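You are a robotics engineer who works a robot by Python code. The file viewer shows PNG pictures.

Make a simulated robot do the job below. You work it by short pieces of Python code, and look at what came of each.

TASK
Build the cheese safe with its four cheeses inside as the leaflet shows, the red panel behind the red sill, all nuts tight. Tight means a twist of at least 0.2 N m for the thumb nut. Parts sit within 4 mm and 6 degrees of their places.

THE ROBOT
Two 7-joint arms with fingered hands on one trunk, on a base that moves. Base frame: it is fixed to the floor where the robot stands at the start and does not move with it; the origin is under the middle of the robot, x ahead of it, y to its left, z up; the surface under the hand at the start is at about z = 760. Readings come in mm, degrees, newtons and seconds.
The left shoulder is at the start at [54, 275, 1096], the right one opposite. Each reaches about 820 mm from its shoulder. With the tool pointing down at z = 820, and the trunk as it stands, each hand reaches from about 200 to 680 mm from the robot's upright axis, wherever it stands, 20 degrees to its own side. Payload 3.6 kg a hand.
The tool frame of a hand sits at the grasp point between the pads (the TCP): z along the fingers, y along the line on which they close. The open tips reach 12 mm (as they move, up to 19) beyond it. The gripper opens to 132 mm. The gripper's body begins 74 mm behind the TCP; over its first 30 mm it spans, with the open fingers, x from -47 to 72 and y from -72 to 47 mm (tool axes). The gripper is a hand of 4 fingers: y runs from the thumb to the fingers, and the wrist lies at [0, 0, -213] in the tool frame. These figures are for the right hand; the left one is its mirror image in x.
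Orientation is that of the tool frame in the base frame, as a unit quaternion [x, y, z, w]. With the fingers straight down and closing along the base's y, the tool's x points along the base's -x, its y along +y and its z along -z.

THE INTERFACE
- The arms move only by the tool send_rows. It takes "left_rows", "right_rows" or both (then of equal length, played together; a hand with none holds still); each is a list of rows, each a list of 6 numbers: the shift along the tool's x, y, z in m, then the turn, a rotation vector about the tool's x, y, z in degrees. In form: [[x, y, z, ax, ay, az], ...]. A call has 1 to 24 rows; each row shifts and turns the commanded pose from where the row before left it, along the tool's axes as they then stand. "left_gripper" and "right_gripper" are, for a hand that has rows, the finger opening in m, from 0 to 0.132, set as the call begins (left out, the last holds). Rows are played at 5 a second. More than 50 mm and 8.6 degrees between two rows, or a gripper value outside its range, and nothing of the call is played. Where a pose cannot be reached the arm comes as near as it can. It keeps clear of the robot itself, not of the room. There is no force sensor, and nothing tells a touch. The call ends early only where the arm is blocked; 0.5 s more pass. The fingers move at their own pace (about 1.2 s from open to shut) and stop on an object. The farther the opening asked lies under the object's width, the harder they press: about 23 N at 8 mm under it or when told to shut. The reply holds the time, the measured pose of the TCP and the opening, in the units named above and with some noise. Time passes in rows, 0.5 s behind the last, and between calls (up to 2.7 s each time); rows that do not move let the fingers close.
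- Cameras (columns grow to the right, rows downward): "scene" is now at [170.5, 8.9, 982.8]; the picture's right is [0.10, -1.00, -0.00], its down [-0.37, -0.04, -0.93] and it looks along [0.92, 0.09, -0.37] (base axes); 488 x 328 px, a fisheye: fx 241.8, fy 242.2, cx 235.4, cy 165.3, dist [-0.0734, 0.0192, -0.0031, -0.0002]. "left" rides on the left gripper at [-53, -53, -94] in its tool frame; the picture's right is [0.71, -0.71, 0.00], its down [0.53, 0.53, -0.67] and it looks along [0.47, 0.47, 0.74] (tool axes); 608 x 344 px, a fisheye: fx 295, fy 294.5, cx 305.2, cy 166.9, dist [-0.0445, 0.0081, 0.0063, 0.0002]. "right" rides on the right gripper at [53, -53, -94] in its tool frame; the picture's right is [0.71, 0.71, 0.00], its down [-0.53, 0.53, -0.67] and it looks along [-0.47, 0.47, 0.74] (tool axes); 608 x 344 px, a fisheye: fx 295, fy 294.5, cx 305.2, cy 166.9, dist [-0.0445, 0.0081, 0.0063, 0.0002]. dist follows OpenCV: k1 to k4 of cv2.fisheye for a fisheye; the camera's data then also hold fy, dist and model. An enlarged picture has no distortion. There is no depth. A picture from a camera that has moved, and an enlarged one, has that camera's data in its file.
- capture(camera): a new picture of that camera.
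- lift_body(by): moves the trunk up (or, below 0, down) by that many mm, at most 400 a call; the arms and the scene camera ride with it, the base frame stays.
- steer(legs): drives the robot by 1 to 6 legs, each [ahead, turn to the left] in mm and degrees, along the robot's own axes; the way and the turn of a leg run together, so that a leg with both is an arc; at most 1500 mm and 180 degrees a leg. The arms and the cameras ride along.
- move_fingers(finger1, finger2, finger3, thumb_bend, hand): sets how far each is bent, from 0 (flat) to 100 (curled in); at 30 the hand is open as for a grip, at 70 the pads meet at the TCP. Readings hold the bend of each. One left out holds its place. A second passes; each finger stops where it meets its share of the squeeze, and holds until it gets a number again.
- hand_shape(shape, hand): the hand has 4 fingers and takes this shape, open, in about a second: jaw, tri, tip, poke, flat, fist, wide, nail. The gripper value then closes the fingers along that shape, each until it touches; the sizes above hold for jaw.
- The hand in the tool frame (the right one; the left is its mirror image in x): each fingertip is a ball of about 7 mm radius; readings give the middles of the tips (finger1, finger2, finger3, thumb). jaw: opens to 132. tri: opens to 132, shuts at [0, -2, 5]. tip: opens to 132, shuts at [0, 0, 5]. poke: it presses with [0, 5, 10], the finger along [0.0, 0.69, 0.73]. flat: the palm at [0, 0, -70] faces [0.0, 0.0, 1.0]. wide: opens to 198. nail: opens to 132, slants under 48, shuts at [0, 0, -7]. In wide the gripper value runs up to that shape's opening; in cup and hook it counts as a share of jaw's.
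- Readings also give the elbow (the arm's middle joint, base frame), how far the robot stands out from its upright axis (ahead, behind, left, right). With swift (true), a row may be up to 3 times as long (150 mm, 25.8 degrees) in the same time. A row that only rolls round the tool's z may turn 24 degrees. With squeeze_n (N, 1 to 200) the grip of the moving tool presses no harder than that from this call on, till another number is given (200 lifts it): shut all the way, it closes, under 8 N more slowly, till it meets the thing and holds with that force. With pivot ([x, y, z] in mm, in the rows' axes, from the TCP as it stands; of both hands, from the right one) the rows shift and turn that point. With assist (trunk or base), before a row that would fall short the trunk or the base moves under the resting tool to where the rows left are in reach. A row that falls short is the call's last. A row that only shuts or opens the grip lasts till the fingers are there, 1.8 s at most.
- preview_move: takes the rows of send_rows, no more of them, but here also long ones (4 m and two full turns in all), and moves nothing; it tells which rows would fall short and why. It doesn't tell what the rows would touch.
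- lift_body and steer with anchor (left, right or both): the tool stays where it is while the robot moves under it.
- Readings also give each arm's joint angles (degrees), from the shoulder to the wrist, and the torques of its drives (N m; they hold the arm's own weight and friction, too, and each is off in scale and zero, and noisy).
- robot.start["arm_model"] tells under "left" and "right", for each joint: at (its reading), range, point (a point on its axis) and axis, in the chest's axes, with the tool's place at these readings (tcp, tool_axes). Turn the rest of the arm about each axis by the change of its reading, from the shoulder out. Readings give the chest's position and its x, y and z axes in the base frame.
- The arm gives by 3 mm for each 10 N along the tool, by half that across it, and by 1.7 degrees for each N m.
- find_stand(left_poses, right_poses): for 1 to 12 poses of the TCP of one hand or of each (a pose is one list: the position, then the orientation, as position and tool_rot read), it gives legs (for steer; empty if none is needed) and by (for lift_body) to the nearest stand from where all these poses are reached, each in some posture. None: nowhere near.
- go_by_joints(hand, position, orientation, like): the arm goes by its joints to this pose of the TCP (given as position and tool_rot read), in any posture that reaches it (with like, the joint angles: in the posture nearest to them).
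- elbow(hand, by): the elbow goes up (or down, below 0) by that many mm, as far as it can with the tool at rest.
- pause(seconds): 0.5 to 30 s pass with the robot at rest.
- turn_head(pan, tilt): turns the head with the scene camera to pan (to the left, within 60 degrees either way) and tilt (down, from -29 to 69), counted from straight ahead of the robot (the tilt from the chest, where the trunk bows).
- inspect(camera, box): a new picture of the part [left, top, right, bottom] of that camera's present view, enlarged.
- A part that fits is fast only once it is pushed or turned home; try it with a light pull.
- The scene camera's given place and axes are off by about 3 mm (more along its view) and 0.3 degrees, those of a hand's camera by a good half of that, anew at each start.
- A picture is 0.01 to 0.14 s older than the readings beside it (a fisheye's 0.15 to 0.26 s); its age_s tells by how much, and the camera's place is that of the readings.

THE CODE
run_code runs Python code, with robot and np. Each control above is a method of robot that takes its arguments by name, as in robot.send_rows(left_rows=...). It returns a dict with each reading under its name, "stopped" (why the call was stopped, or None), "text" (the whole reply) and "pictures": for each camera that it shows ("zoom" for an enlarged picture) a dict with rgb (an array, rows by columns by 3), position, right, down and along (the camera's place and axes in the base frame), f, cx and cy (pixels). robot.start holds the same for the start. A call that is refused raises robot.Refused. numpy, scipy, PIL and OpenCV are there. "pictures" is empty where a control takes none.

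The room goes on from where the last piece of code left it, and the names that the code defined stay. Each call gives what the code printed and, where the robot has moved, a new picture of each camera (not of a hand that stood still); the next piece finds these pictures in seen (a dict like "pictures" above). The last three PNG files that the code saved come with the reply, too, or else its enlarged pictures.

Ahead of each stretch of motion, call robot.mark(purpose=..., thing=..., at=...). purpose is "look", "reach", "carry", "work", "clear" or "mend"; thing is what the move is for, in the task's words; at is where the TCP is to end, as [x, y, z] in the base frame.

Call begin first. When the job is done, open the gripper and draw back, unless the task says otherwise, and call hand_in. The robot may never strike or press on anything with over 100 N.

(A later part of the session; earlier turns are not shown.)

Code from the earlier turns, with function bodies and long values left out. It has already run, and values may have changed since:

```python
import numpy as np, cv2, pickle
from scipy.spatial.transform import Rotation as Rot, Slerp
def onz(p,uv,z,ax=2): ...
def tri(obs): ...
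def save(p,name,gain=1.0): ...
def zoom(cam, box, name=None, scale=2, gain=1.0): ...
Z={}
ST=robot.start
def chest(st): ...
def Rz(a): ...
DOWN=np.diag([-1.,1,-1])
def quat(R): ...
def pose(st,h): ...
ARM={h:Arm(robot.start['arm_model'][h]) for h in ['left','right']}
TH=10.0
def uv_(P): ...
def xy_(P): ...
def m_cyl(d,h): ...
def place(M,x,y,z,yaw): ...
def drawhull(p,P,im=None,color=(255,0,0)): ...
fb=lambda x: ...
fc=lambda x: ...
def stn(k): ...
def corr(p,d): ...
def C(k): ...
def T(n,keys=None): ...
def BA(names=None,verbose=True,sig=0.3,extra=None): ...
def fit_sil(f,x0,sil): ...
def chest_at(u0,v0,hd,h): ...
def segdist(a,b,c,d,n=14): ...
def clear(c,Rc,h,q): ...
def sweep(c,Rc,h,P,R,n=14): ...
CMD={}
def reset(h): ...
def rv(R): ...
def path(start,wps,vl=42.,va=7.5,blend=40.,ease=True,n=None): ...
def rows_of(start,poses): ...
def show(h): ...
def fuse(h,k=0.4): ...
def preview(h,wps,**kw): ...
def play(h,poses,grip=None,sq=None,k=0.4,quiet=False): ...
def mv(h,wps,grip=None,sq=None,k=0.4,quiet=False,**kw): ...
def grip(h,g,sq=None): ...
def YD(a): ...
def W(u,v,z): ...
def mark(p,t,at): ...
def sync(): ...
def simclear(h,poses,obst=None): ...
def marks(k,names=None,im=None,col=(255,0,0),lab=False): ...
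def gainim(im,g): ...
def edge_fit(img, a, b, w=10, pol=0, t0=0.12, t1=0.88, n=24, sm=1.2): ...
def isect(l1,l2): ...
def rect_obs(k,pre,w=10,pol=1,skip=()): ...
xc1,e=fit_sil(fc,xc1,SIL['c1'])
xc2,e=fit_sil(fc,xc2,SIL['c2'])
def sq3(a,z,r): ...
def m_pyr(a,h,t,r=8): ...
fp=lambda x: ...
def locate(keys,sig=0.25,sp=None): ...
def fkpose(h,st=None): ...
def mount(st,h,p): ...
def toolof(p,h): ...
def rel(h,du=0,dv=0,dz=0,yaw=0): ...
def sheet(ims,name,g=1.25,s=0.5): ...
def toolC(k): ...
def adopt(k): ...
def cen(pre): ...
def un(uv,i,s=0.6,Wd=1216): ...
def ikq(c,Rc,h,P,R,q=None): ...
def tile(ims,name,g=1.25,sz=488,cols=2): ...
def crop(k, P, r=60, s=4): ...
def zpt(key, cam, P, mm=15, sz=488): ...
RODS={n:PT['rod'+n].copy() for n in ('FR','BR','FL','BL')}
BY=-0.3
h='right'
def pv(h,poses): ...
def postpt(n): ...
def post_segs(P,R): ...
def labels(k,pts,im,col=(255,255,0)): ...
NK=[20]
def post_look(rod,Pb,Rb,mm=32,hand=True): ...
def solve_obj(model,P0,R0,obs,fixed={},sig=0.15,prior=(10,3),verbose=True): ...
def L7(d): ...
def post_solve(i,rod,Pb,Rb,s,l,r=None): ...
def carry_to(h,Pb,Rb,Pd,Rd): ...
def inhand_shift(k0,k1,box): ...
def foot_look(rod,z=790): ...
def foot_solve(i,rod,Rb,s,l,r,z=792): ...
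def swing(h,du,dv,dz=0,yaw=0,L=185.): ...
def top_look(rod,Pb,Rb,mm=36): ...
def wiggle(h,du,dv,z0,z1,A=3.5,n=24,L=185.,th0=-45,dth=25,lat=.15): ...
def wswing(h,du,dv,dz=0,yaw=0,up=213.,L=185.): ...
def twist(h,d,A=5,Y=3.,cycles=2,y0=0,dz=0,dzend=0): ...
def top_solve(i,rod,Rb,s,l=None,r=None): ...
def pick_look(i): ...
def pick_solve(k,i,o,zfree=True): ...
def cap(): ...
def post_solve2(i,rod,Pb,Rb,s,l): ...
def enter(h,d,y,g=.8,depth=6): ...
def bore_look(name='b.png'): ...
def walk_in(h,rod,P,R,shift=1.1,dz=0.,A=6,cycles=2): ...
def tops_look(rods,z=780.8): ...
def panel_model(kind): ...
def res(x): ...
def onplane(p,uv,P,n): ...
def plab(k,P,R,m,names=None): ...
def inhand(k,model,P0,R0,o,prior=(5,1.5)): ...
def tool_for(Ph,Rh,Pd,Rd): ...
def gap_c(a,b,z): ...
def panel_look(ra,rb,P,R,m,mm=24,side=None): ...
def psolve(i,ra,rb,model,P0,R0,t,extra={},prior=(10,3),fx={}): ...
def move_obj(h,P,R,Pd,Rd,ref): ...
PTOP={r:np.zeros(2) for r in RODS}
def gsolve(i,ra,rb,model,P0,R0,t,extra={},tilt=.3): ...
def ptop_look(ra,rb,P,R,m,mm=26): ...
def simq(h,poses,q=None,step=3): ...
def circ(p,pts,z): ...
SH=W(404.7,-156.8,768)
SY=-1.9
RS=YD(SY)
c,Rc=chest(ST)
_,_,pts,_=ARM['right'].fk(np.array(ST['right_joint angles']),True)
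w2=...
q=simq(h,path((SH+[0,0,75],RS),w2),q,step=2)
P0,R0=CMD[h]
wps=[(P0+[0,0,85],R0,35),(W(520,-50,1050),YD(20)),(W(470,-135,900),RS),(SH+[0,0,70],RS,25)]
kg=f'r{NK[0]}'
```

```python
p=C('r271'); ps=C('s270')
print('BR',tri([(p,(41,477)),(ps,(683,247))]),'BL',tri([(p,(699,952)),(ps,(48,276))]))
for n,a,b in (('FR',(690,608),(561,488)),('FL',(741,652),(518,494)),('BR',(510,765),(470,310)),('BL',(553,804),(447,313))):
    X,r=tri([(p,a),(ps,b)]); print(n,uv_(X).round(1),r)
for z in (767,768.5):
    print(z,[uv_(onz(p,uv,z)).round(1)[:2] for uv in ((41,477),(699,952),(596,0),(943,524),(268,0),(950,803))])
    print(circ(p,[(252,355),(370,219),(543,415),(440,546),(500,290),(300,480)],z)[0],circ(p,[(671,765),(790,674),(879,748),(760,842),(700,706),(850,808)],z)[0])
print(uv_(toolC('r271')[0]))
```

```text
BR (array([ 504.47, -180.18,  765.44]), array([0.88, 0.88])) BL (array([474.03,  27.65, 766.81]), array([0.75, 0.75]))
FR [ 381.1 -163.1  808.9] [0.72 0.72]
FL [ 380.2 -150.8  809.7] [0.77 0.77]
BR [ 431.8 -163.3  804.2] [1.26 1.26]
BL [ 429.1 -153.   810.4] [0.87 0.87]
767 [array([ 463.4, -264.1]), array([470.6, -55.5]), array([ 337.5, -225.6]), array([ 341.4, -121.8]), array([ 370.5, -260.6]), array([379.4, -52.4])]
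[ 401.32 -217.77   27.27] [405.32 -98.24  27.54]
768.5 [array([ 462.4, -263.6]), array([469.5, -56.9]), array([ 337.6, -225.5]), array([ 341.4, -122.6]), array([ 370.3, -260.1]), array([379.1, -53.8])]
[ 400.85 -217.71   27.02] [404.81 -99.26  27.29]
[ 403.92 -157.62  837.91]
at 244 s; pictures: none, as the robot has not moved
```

```python
adopt('r271')
SH=W(403.4,-158.3,767.5); RS=YD(-1.95)
mv(h,[(SH+[0,0,40],RS,14),(SH+[0,0,23],RS,10)],k=0)
grip(h,0,20)
cap()
NK[0]+=1; kg=f'r{NK[0]}'; Z[kg]=zoom('right',[100,0,510,250],None,2); save(Z[kg],'a.png',1.3); print(kg)
```

```text
adopt [-0.53 -0.96  0.55] [-0.08 -0.2   0.14]
right t=245 uv [ 402.1 -156.2  791.1] d_uv [-1.3  2.1  0.6] d_rot [ 0.05  0.46 -0.37] gap 73.5 elbow [ 543. -343. 1181.] q [  41.   61. -110.  126.   23.  -58.   42.] tq [5.29, 3.71, 0.8, 5.95, -0.21, -0.02, 0.0]
right t=248 uv [ 402.1 -156.4  790.6] d_uv [-1.3  1.9  0.1] d_rot [ 0.16  0.44 -0.37] gap 22.3 elbow [ 543. -343. 1181.] q [  41.   61. -110.  126.   23.  -58.   42.] tq [5.09, 3.78, 0.82, 6.45, -0.21, -0.06, 0.01]
  tips [[28.1, -0.4, 4.3], [0.6, 11.1, 4.8], [-29.5, -0.4, 4.9], [0.9, -10.4, 5.1]] bend [58.0, 68.0, 56.0, 67.0]
r272
at 248 s; pictures: scene, right, a.png
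```

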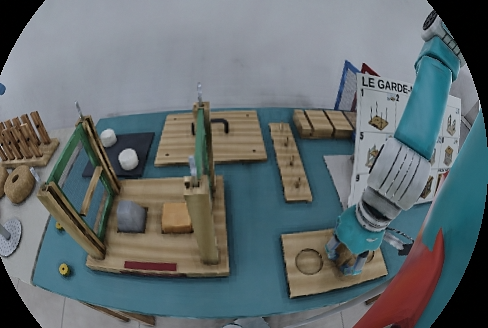

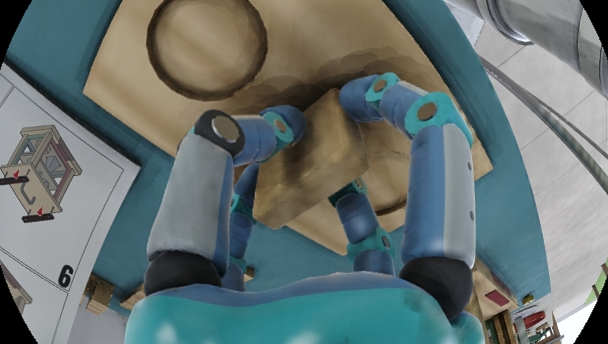

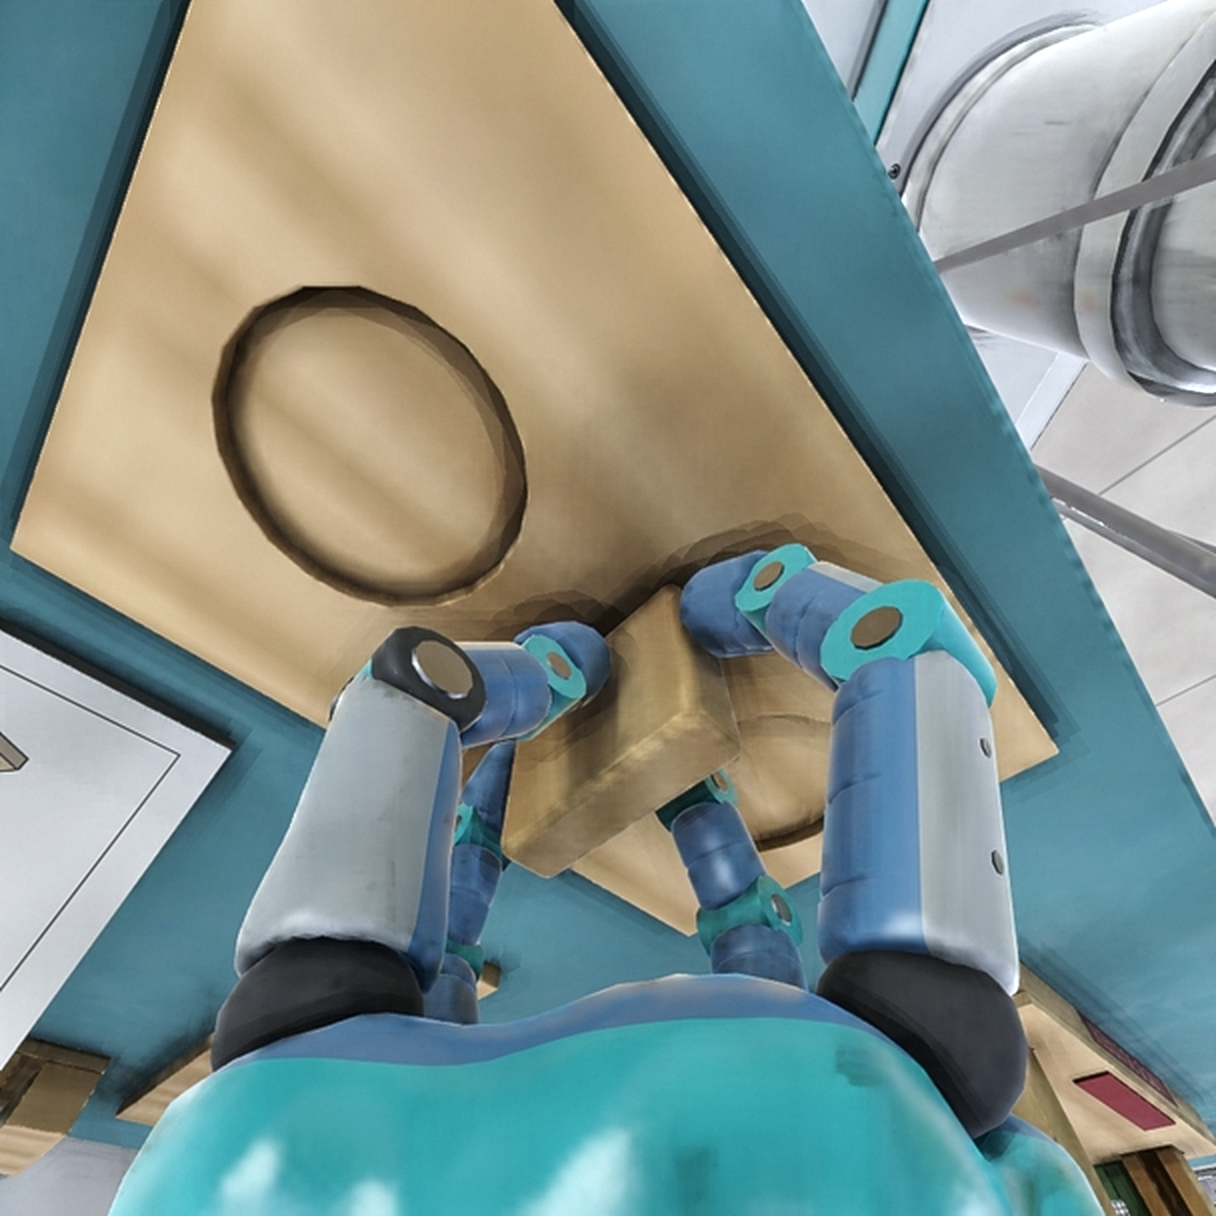

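```python
SD=[127.4,208.6,8.]
def spt(n): return np.array([{'F':-SD[0]/2,'B':SD[0]/2,'M':0}[n[1]],{'R':-SD[1]/2,'L':SD[1]/2,'M':0}[n[2]],0. if n[0]=='t' else -SD[2]])
Ph,Rh=inhand('r272',spt,SH,Rz(TH-1.95),dict(tBR=(10,547),tFL=(1058,751),tBL=(692,937)),prior=(np.array([5,5,1.]),np.array([.15,.15,2])))
print(Ph)
CEN=np.mean([RODS[r] for r in RODS],0); CEN[2]=0; print(uv_(CEN))
Rd=Rz(TH+BY); Pd=CEN+[0,0,998]
Pe,Re=tool_for(Ph,Rh,Pd,Rd); print(uv_(Pe),uv_(rv(Re@YD(0).T)))
fuse(h,.5); P0,R0=CMD[h]
wps=[(P0+[0,0,10],R0,7),(P0+[0,0,55],R0,22),(W(475,-130,930),Re),(W(525,-85,1085),Re),(Pe+[0,0,64],Re),(Pe,Re,16)]
print(preview(h,wps))
mark('carry','shelf onto the ledges',CEN+[0,0,915])
mv(h,wps,k=0,vl=38,blend=30)
cap()
def shelf_look(P,R,mm=24,ztop=None):
    NK[0]+=1; i=NK[0]; ims=[]
    for c,cam,n in (('s','scene','FL'),('s','scene','FR'),('s','scene','BL'),('l','left','FL'),('l','left','BL'),('r','right','BR'),('r','right','FL'),('r','right','FR')):
        X=P+R@spt('t'+n); k=zpt(f'{c}{i}{n}',cam,X+R@[np.sign(spt('t'+n)[0])*6,0,-8],mm,450)
        ims.append(labels(k,{a+n:P+R@spt(a+n) for a in 'tb'},Z[k]['rgb'].copy()))
    tile(ims,'a.png',1.35,450,4); print('pictures',i); return i
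i=shelf_look(Pd,Rd,30)
```

```text
res [ 0.6  0.3  1.2 -0.5 -2.7 -0.3] shift [0.95 0.47 0.84] rot [-0.02 -0.05  0.13]
[-2.03 -0.43 21.44]
[510.24 188.77   0.  ]
[ 508.35  189.18 1019.45] [ 0.1   0.36 -0.67]
every row is in reach
right fingertips at the last pose, as now bent (base frame): [[442.0, 270.0, 1016.0], [468.0, 285.0, 1015.0], [499.0, 279.0, 1014.0], [471.0, 265.0, 1014.0]]
right t=254 uv [ 510.2  188.9 1019.2] d_uv [ 1.9 -0.3 -0.3] d_rot [ 0.05  0.09 -0.26] gap 22.3 elbow [ 582.  -76. 1333.] q [ 91.  30. -93.  95.  94. -69.  22.] tq [12.05, 2.85, 3.38, 0.63, -0.23, 0.04, 0.02]
pictures 273
at 253 s; pictures: scene, right, a.png
```

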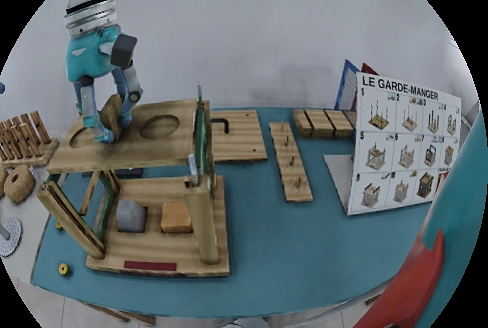

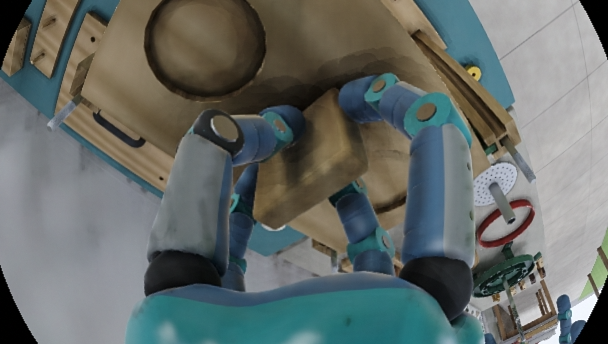

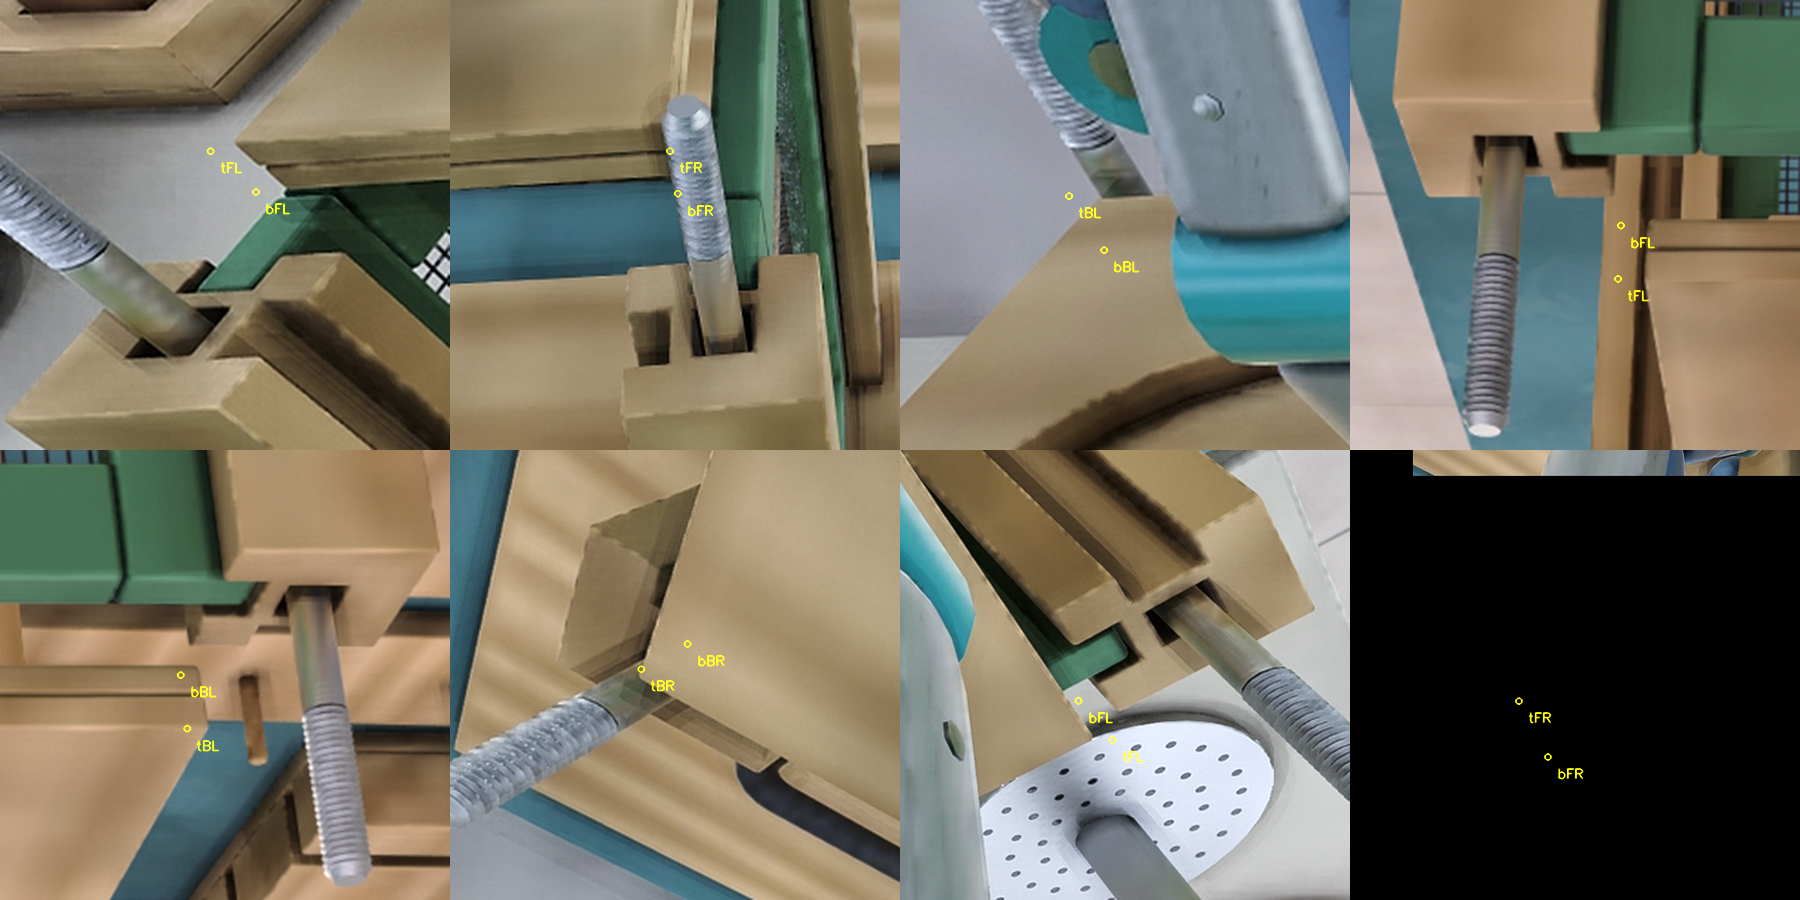

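```python
SD[2]=9.
def ptl(rod,a,b): return np.r_[RODS[rod][:2],980.8]+Rz(TH+BY)@np.r_[PTOP[rod]+[a,b],0]
FX={**RODS,**{f'{r}{a:+d}{b:+d}':ptl(r,a,b) for r in RODS for a in (-13,13) for b in (-13,13)}}
def tl(o,col,row,sz=450): return {n:(uv[0]-col*sz,uv[1]-row*sz) for n,uv in o.items()}
obs={'s273FL':tl({'tFL':(235,146),'bFL':(285,188),'FL-13+13':(7,421),'FL-13-13':(218,407),'FL+13-13':(338,254)},0,0),
 's273FR':tl({'FR':(686,106),'FR+13-13':(818,254),'FR+13+13':(628,269)},1,0),
 's273BL':tl({'tBL':(1096,198)},2,0),
 'l273FL':tl({'tFL':(1646,281),'bFL':(1648,221),'FL':(1484,429)},3,0),
 'l273BL':tl({'tBL':(209,725),'bBL':(198,666),'BL':(348,871)},0,1),
 'r273BR':tl({'tBR':(638,678)},1,1),
 'r273FL':tl({'tFL':(1092,738),'FL-13+13':(1315,608),'FL-13-13':(1258,492)},2,1)}
P,R=solve_obj(spt,Pd,Rd,obs,FX,prior=(10,1))
print(uv_(P-Pd),uv_(rv(R@Rd.T)))
```

```text
sd [0.19 0.17 0.59 0.32 0.09 0.11] off>0.35mm: [('s273FL', 'FL-13+13', np.float64(0.53)), ('s273FL', 'FL-13-13', np.float64(0.36)), ('s273FL', 'FL+13-13', np.float64(0.97)), ('s273FR', 'FR', np.float64(0.53)), ('s273FR', 'FR+13+13', np.float64(0.66))]
[ 2.13 -0.56  0.15] [-0.76  0.1  -0.29]
at 253 s; pictures: none, as the robot has not moved
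```

```python
ref=P+[0,0,21.4]
Pd=CEN+xy_([0,.3,990.5])
a=move_obj(h,P,R,Pd,Rd,ref); print(uv_(a[0]-CMD[h][0]))
mv(h,[(*a,4)],k=0)
cap()
def shelf_look(P,R,mm=24):
    NK[0]+=1; i=NK[0]; ims=[]
    for c,cam,n in (('s','scene','FL'),('s','scene','FR'),('s','scene','BL'),('s','scene','BR'),('l','left','FL'),('l','left','BL'),('r','right','BR'),('r','right','FL')):
        X=P+R@spt('t'+n); k=zpt(f'{c}{i}{n}',cam,X+R@[np.sign(spt('t'+n)[0])*3,0,-6],mm,450)
        ims.append(labels(k,{a+n:P+R@spt(a+n) for a in 'tb'},Z[k]['rgb'].copy()))
    tile(ims,'a.png',1.35,450,4); print('pictures',i); return i
SD[:2]=[127.8,208.2]
i=shelf_look(Pd,Rd,24)
```

```text
[-2.17  0.58 -7.65]
right t=254 uv [ 507.9  189.4 1011.4] d_uv [ 1.7 -0.4 -0.4] d_rot [-0.22  0.37 -0.09] gap 21.9 elbow [ 580.  -73. 1330.] q [ 90.  30. -94.  95.  92. -68.  22.] tq [12.17, 2.45, 3.4, 0.68, -0.22, -0.03, 0.02]
pictures 274
at 254 s; pictures: scene, right, a.png
```

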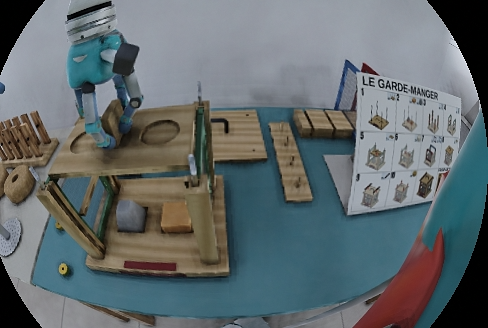

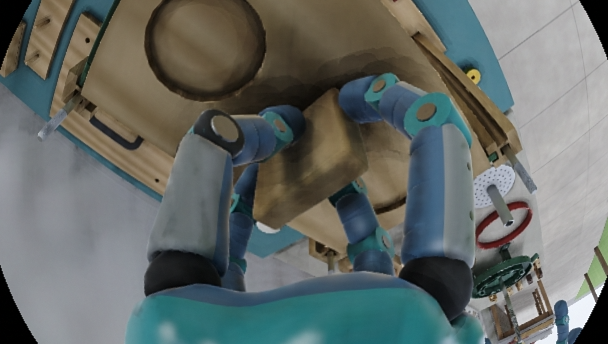

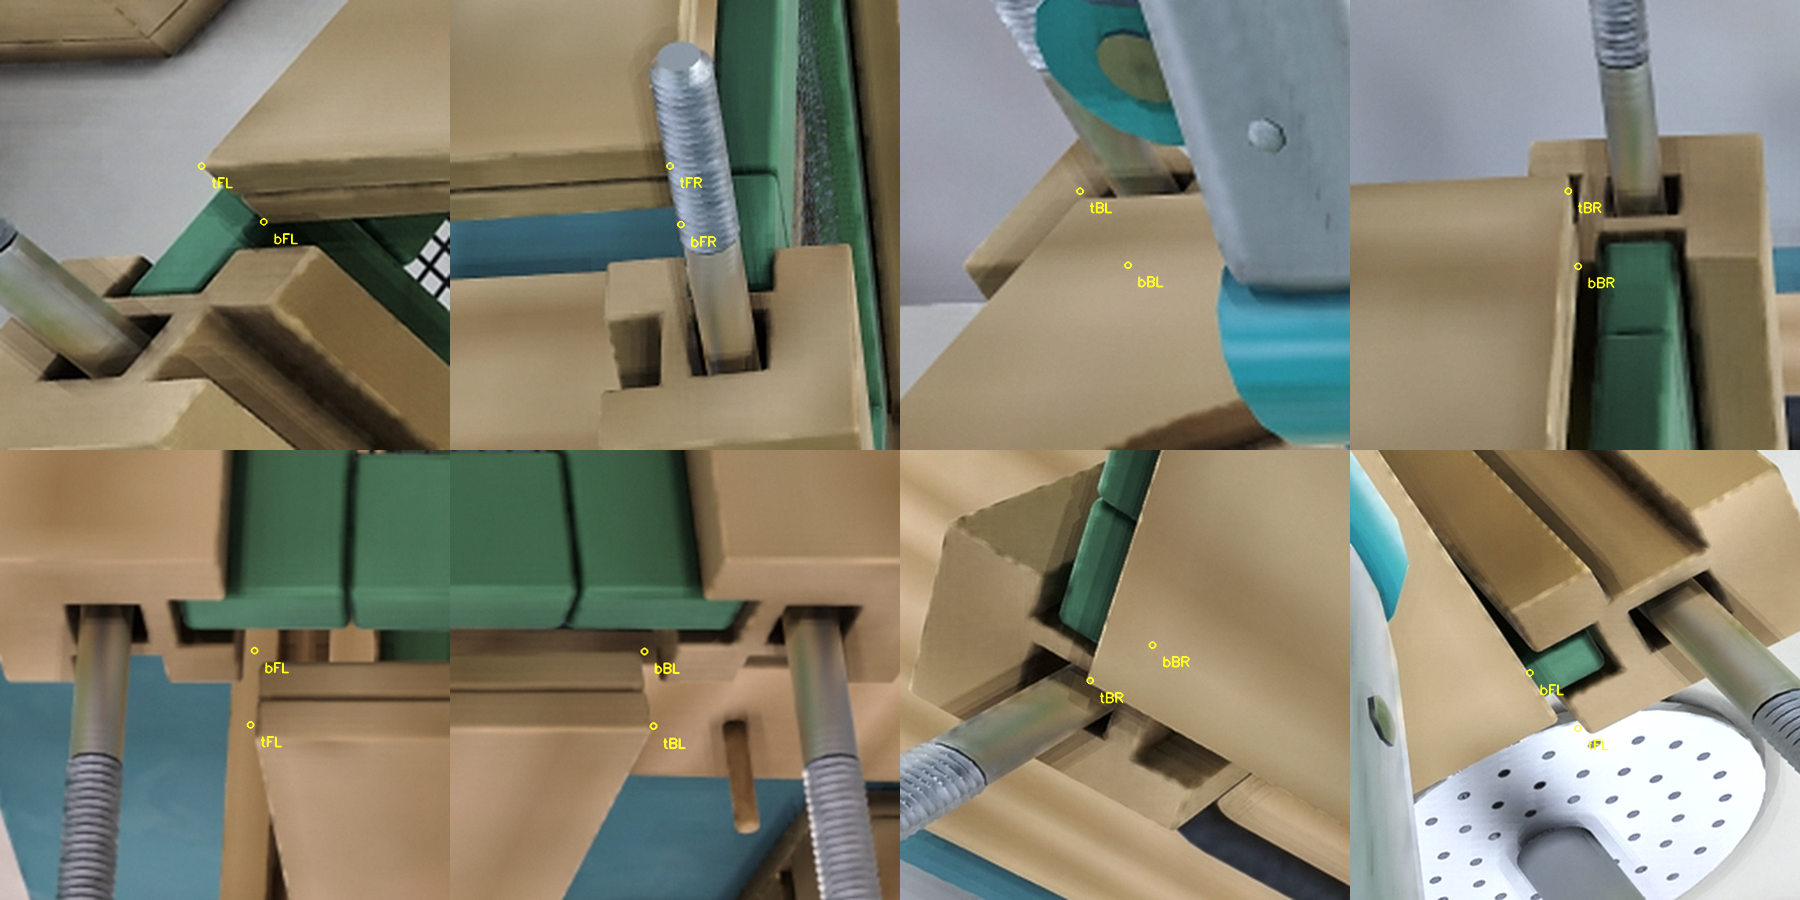

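```python
Pt_,Rt_=pose(ST,'right'); hc=Pt_+Rt_@[62,-62,-105]
ims=[]
for c,cam in (('s','scene'),('l','left')):
    NK[0]+=1; k=zpt(f'{c}{NK[0]}',cam,hc,70,700); print(k)
    lab={f'{r},{z}':Pt_+Rt_@[r*.707,-r*.707,-z] for r in (75,110,130) for z in (80,130)}
    ims.append(labels(k,lab,Z[k]['rgb'].copy()))
tile(ims,'a.png',1.4,700)
```

```text
s275
l276
at 254 s; pictures: a.png
```

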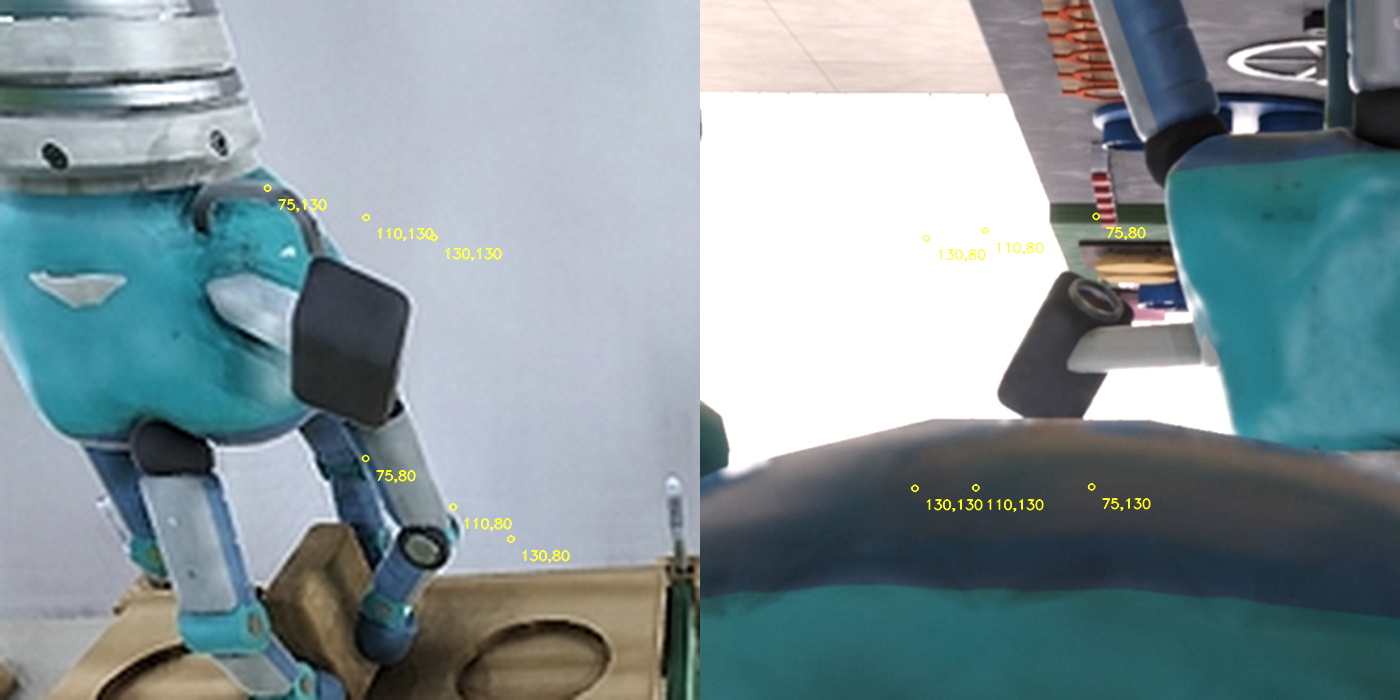

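```python
a=rel(h,0,0,-10); b=rel(h,0,0,-90); c_=rel(h,0,0,-98.3)
mv(h,[(*a,5),(*b,13),(*c_,3.5)],k=0,blend=3)
cap(); Pd=CEN+[0,0,893.6]
i=shelf_look(Pd,Rd,24)
```

```text
right t=257 uv [507.6 191.  916.4] d_uv [1.4 1.2 2.9] d_rot [ 0.34  0.21 -0.22] gap 22.2 elbow [ 569.  -64. 1265.] q [ 80.  24. -99.  86.  84. -61.  21.] tq [9.69, 1.26, 1.72, 1.41, -0.18, 0.22, 0.0]
pictures 277
at 257 s; pictures: scene, right, a.png
```

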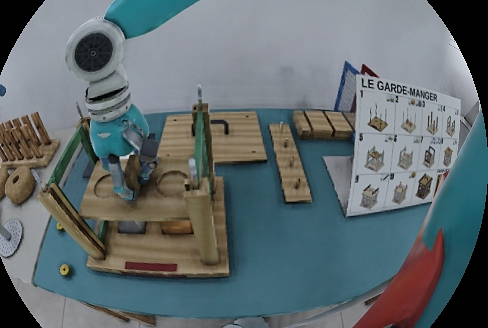

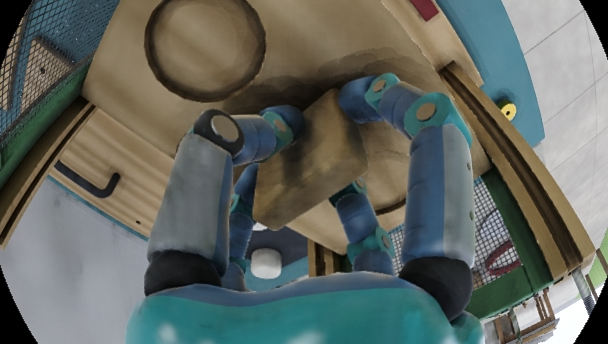

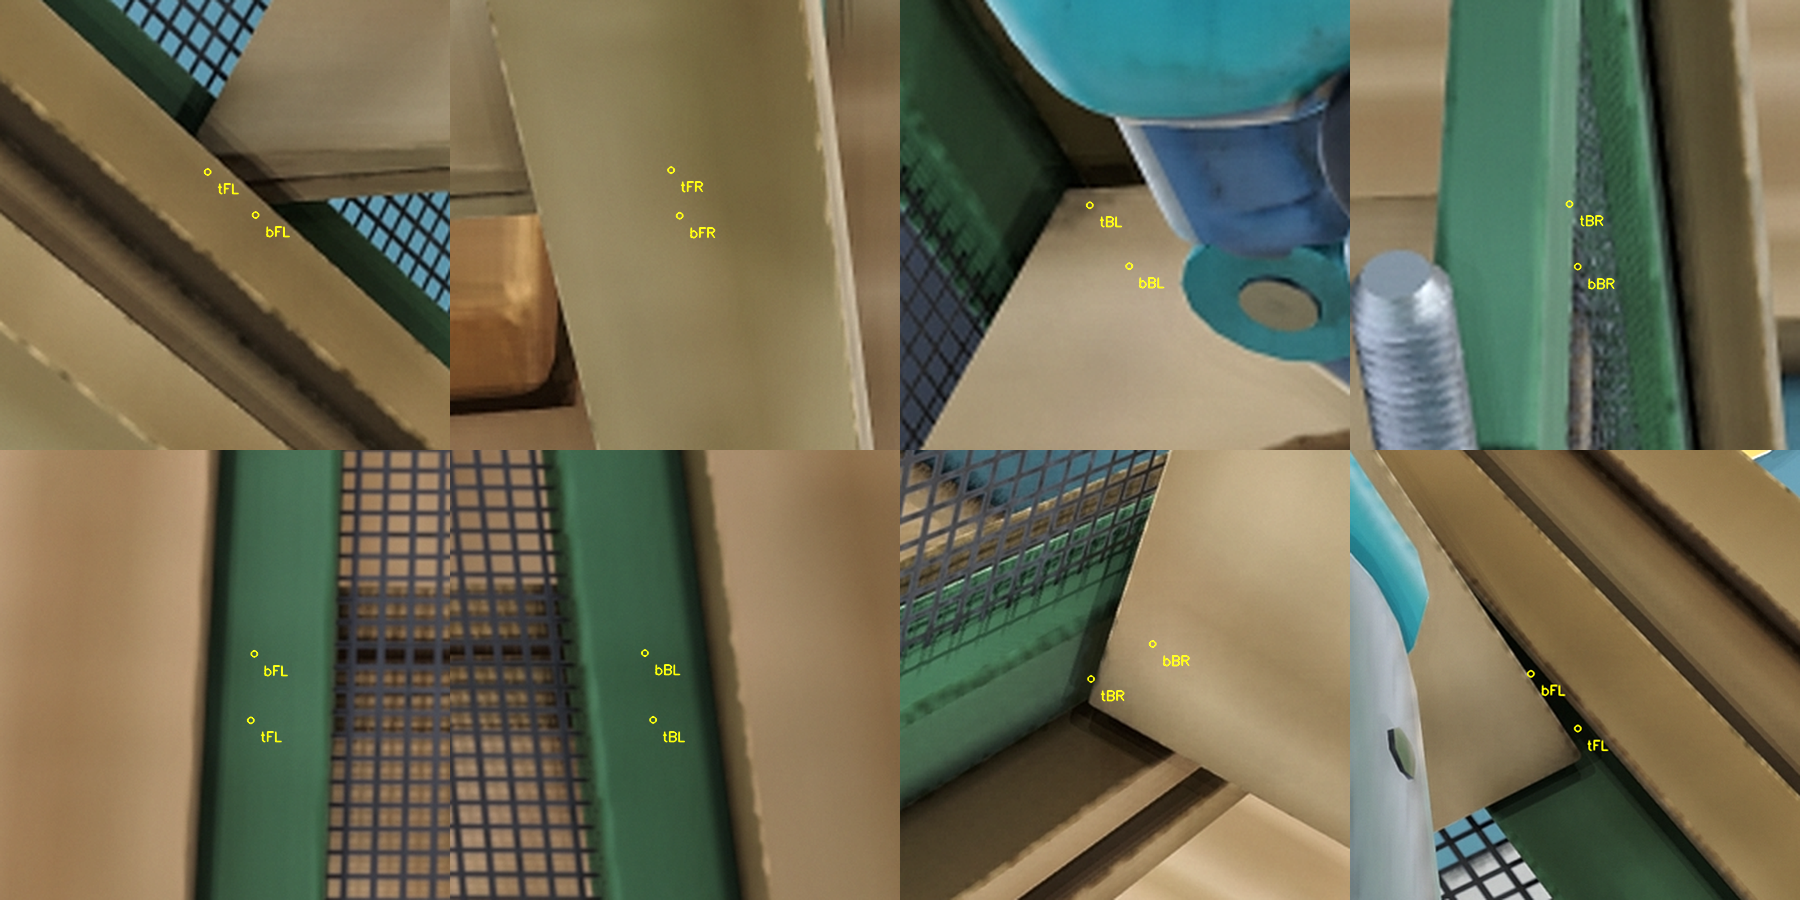

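```python
print({k:v for k,v in ST.items() if k not in ('pictures','text')})
print(uv_(np.r_[xc1[:2],0]),xc1,xc2)
```

```text
{'stopped': None, 'clock': 257.3, 'left_position': [394.3, 551.4, 1091.9], 'left_tool_rot': [0.933, -0.291, 0.099, 0.189], 'left_finger_gap': 131.5, 'left_shape': 'jaw', 'left_bend': [30.0, 30.0, 30.0, 30.0], 'left_fingertips': [[-73.1, -0.6, 5.1], [0.2, 72.5, 4.7], [72.9, -0.3, 5.2], [0.4, -72.8, 4.6]], 'left_joint angles': [74.5, 42.9, -63.4, 59.7, -72.7, 90.5, 45.6], 'left_joint torques': [17.7, 4.26, 5.22, -0.11, 0.48, -0.02, 0.16], 'left_elbow': [99.9, 561.3, 1288.1], 'right_position': [466.7, 276.2, 916.4], 'right_tool_rot': [-0.082, 0.997, 0.01, -0.005], 'right_finger_gap': 22.2, 'right_shape': 'jaw', 'right_bend': [58.0, 68.0, 56.0, 67.0], 'right_fingertips': [[27.6, 0.3, 3.5], [0.6, 11.1, 4.8], [-30.1, 0.2, 4.1], [0.1, -10.1, 4.1]], 'right_joint angles': [80.4, 23.7, -98.8, 86.1, 83.7, -61.4, 21.2], 'right_joint torques': [9.69, 1.26, 1.72, 1.41, -0.18, 0.22, 0.0], 'right_elbow': [571.4, 36.2, 1264.8], 'trunk travel left (down, up)': [-575.0, 100.0], 'robot x, y, heading': [111.2, 45.2, 40.3], 'stands out': [644.0, 256.0, 473.0, 370.0], 'chest position': [112.7, 42.0, 1301.8], 'chest axes': [[0.7626, 0.6469, -0.0027], [-0.6469, 0.7626, 0.0], [0.0021, 0.0018, 1.0]], 'head pan, tilt': [-35.0, 45.1], 'arm_model': {'left': {'at': [105.51, 44.79, -57.81, 75.56, -76.53, 114.79, -31.04], 'range': [[-66.0, 170.0], [-23.0, 147.0], [-147.0, 147.0], [2.0, 144.0], [-164.0, 164.0], [-115.0, 115.0], [-172.0, 172.0]], 'point': [[18.7, 214.6, 1.4], [38.1, 275.1, 25.8], [118.0, 310.0, 59.9], [311.2, 365.1, 150.2], [374.2, 310.5, 199.2], [460.4, 158.2, 287.0], [463.9, 158.2, 232.1]], 'axis': [[0.0003, -0.9553, -0.2955], [-0.2685, -0.2847, 0.9202], [-0.8535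, -0.3726, -0.3643], [0.4651, -0.2295, -0.855], [-0.4404, 0.7779, -0.4484], [0.8551, 0.5155, 0.0545], [-0.0637, 0.0001, 0.998]], 'slides': [False, False, False, False, False, False, False], 'tcp': [474.0, 158.1, 74.5], 'tool_axes': [[-0.998, 0.0001, -0.0637], [0.0001, 1.0, -0.0001], [0.0637, -0.0001, -0.998]]}, 'right': {'at': [85.45, 49.22, -45.95, 80.72, 88.1, -115.21, -41.04], 'range': [[-66.0, 170.0], [-23.0, 147.0], [-147.0, 147.0], [2.0, 144.0], [-164.0, 164.0], [-115.0, 115.0], [-172.0, 172.0]], 'point': [[18.7, -214.6, 1.4], [38.7, -277.1, 19.2], [117.8, -326.4, 27.9], [315.1, -418.7, 61.5], [389.4, -374.6, 104.7], [500.1, -240.9, 195.4], [503.6, -240.9, 140.5]], 'axis': [[-0.0003, -0.9553, 0.2955], [-0.0782, -0.2946, -0.9524], [0.845, -0.5265, 0.0935], [-0.3116, -0.3427, 0.8863], [0.5653, 0.6829, 0.4628], [0.753, -0.6562, 0.0485], [0.0639, -0.0005, -0.998]], 'slides': [False, False, False, False, False, False, False], 'tcp': [513.7, -241.0, -17.1], 'tool_axes': [[-0.998, -0.0005, -0.0639], [-0.0005, 1.0, -0.0005], [0.0639, -0.0005, -0.998]]}}, "left joints allow a turn about the tool's z of": [210.0, -120.0], "right joints allow a turn about the tool's z of": [150.0, -190.0]}
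[689.59 288.76   0.  ] [628.97 404.12  48.13  34.11] [710.71 517.33  48.43  34.11]
at 257 s; pictures: none, as the robot has not moved
```

```python
def lean(az,a): return Rot.from_rotvec(np.radians(a)*xy_([-np.sin(np.radians(az)),np.cos(np.radians(az)),0])).as_matrix()
CU=uv_(CEN)
BOX={}
for r in RODS: u,v,_=uv_(RODS[r]); BOX['post'+r]=([u-13,v-13,780],[u+13,v+13,981]); BOX['rod'+r]=([u-3,v-3,981],[u+3,v+3,1021])
for n,v in (('L',298.6),('R',79.)): BOX['rail'+n]=([444,v-4,963],[577,v+4,980]); BOX['mesh'+n]=([444,v-.5,785],[577,v+.5,963])
BOX['handle']=([485,182,893],[535,196,934])
def boxd(X,b): d=np.maximum(np.array(b[0])-X,X-np.array(b[1])); return np.linalg.norm(np.maximum(d,0),axis=-1)
def hand_spheres(hh,gap):
    s=-1 if hh=='left' else 1; rt=gap/2+7; S=[]
    kn=max(36,rt+13)
    for d in ((1,0),(0,1),(-1,0),(0,-1)):
        for r,z,rad in ((rt,5,7.5),((rt+kn)/2+2,-8,9),(kn,-30,10),((kn+35)/2,-50,10),(35,-72,11)): S.append((d[0]*r,d[1]*r,z,rad,'finger'))
    for a in range(8): S.append((30*np.cos(a*np.pi/4),30*np.sin(a*np.pi/4),-95,20,'body'))
    for z in (-130,-160,-190): S.append((0,0,z,42,'wrist'))
    for r,z in ((78,-99),(90,-113)): S.append((s*r*.707,-r*.707,z,15,'cam'))
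    return S
def full_clear(c,Rc,hh,q,P,R,gap,boxes=None):
    boxes=boxes or BOX; p,Rr,pts,axs=ARM[hh].fk(q,True); pts=c+pts@Rc.T; best={}
    S=[(P+R@np.array(s[:3]),s[3],s[4]) for s in hand_spheres(hh,gap)]
    S+=[(x,50,'fore') for x in np.linspace(pts[3],pts[5],12)]+[(x,60,'upper') for x in np.linspace(pts[1],pts[3],8)]
    X=np.array([uv_(s[0]) for s in S]); rad=np.array([s[1] for s in S])
    for n,b in boxes.items():
        d=boxd(X,b)-rad
        for j,s in enumerate(S):
            g='hand' if s[2] in('finger',) else s[2]
            if g not in best or d[j]<best[g][0]: best[g]=(round(d[j]),n)
    return {k:v for k,v in best.items() if v[0]<45},pts[3]
def sim(hh,c,Rc,q,start,wps,gap,step=100,boxes=None,**kw):
    ps=path(start,wps,**kw); worst={}; emax=0; qs=[]
    for j,(P,R) in enumerate(ps):
        q,e=ARM[hh].ik(Rc.T@(P+[0,0,4]-c),Rc.T@R,q,40,0); emax=max(emax,e); qs.append(q)
        cl,el=full_clear(c,Rc,hh,q,P,R,gap,boxes)
        for k,v in cl.items():
            if k not in worst or v[0]<worst[k][0]: worst[k]=v+(j,)
    qs=np.array(qs); print('  n',len(ps),'err %.1f'%emax,'end q',q.round(),'elbow',uv_(el).round(),'j7',qs[:,6].min().round(),qs[:,6].max().round(),'j6',np.abs(qs[:,5]).max().round(),worst)
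    return q
cL,RcL=chest_at(117,73,-29,228)
C1=np.r_[xc1[:2],768.]; C2=np.r_[xc2[:2],768.]
RL=CEN+xy_([0,60,889.5]); RR=CEN+xy_([0,-60,889.5])
q0=np.array(ST['left_joint angles']); PL,RLh=pose(ST,'left')
q0,e=ARM['left'].ik(RcL.T@(PL-cL),RcL.T@RLh,q0,200,0); print('anchored',q0.round(),e,uv_(rv(RLh@DOWN.T@Rz(-TH))))
for az,yaw,tgt,taz in ((0,45,RR,90),(0,-45,RR,90),(0,45,RL,-90),(0,135,RL,-90),(90,45,RR,90),(90,-45,RR,90),(45,0,RR,90)):
    Rp=lean(az,10)@YD(yaw); Rq=Rz(taz-az)@Rp; print('c1 lean',az,'yaw',yaw,'->',uv_(tgt).round(),'cam az',yaw-45+taz-az)
    q=sim('left',cL,RcL,q0,(PL,RLh),[(C1+xy_([30,40,320]),Rp),(C1+[0,0,24],Rp)],60)
    q=sim('left',cL,RcL,q,(C1+[0,0,24],Rp),[(C1+[0,0,310],Rp),(tgt+[0,0,190],Rq),(tgt+[0,0,24],Rq)],56)
```

```text
anchored [ 44. 144. -99. 125. -29.  44.  22.] 0.0046424759312947254 [-12.07  28.92 132.79]
c1 lean 0 yaw 45 -> [510. 129. 890.] cam az 90
  n 21 err 0.0 end q [ 39.  58. -72.  65. -91.  61.  -6.] elbow [ 541.  426. 1181.] j7 -6.0 24.0 j6 87.0 {'fore': (39, 'rodBL', 20)}
  n 24 err 0.0 end q [  46.   65.  -77.  127. -124.   64.  150.] elbow [ 552.  436. 1221.] j7 -3.0 152.0 j6 85.0 {'hand': (7, 'handle', 23), 'body': (26, 'railR', 23)}
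c1 lean 0 yaw -45 -> [510. 129. 890.] cam az 0
  n 32 err 0.0 end q [ 45.  59. -84.  65. -83.  56. -96.] elbow [ 553.  417. 1198.] j7 -96.0 21.0 j6 85.0 {}
  n 24 err 0.0 end q [  55.   66.  -89.  127. -124.   58.   65.] elbow [ 567.  421. 1251.] j7 -94.0 65.0 j6 80.0 {'hand': (7, 'handle', 23), 'body': (26, 'railR', 23)}
c1 lean 0 yaw 45 -> [510. 249. 890.] cam az -90
  n 21 err 0.0 end q [ 39.  58. -72.  65. -91.  61.  -6.] elbow [ 541.  426. 1181.] j7 -6.0 24.0 j6 87.0 {'fore': (39, 'rodBL', 20)}
  n 24 err 0.0 end q [  41.   73.  -76.  131. -121.   80.  -35.] elbow [ 533.  478. 1240.] j7 -35.0 6.0 j6 89.0 {'hand': (7, 'handle', 23), 'body': (26, 'railL', 23)}
c1 lean 0 yaw 135 -> [510. 249. 890.] cam az 0
  n 15 err 0.0 end q [  30.   55.  -53.   65. -103.   70.   83.] elbow [ 520.  432. 1149.] j7 29.0 89.0 j6 94.0 {'fore': (29, 'rodBL', 14)}
  n 24 err 0.0 end q [  26.   69.  -58.  130. -123.   89.   49.] elbow [ 506.  493. 1197.] j7 49.0 97.0 j6 99.0 {'fore': (42, 'rodBL', 0), 'hand': (7, 'handle', 23), 'body': (26, 'railL', 23)}
c1 lean 90 yaw 45 -> [510. 129. 890.] cam az 0
  n 21 err 0.0 end q [ 36.  67. -76.  76. -90.  41.  -4.] elbow [ 528.  465. 1202.] j7 -5.0 22.0 j6 67.0 {'body': (36, 'postBL', 20), 'fore': (36, 'rodBL', 20), 'hand': (43, 'postBL', 20), 'wrist': (44, 'postBL', 20)}
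  n 18 err 0.0 end q [  47.   65.  -78.  127. -124.   64.   61.] elbow [ 554.  435. 1225.] j7 -1.0 62.0 j6 73.0 {'hand': (7, 'handle', 17), 'body': (26, 'railR', 17), 'wrist': (44, 'postBL', 0), 'fore': (43, 'rodBL', 0)}
c1 lean 90 yaw -45 -> [510. 129. 890.] cam az -90
  n 33 err 174.1 end q [-66. 147.   7. 112.  41.   1. 172.] elbow [ 528.  405. 1438.] j7 27.0 172.0 j6 44.0 {'body': (36, 'postBL', 32), 'hand': (43, 'postBL', 32), 'wrist': (44, 'postBL', 32)}
  n 18 err 153.6 end q [-66. 147.  30. 132.  65. -17. 162.] elbow [ 529.  394. 1442.] j7 107.0 172.0 j6 39.0 {'hand': (7, 'handle', 17), 'body': (26, 'railR', 17), 'wrist': (44, 'postBL', 0), 'cam': (30, 'railR', 17)}
c1 lean 45 yaw 0 -> [510. 129. 890.] cam az 0
  n 27 err 0.0 end q [ 41.  63. -81.  69. -80.  49. -55.] elbow [ 543.  441. 1201.] j7 -55.0 21.0 j6 76.0 {'hand': (30, 'postBL', 26)}
  n 18 err 0.0 end q [  53.   66.  -85.  127. -124.   60.   64.] elbow [ 563.  426. 1243.] j7 -53.0 64.0 j6 72.0 {'hand': (7, 'handle', 17), 'body': (26, 'railR', 17)}
at 257 s; pictures: none, as the robot has not moved
```

```python
cap()
NK[0]+=1; ka=f's{NK[0]}'; Z[ka]=zoom('scene',[0,60,130,300],None,1.5); 
NK[0]+=1; kb=f'r{NK[0]}'; Z[kb]=zoom('right',[400,60,608,340],None,1.5)
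tile([Z[ka]['rgb'],Z[kb]['rgb']],'a.png',1.3,732); print(ka,kb,Z[ka]['rgb'].shape,Z[kb]['rgb'].shape)
for k in ('r242','r265'): print(k,uv_(Z[k]['position']))
print(uv_(tri([(C('r242'),(640,958)),(C('s278'),(0,0))])[0]) if False else '')
```

```text
s278 r279 (732, 732, 3) (912, 912, 3)
r242 [ 512.18  221.73 1314.8 ]
r265 [ 508.24   -0.46 1266.  ]
at 257 s; pictures: a.png
```

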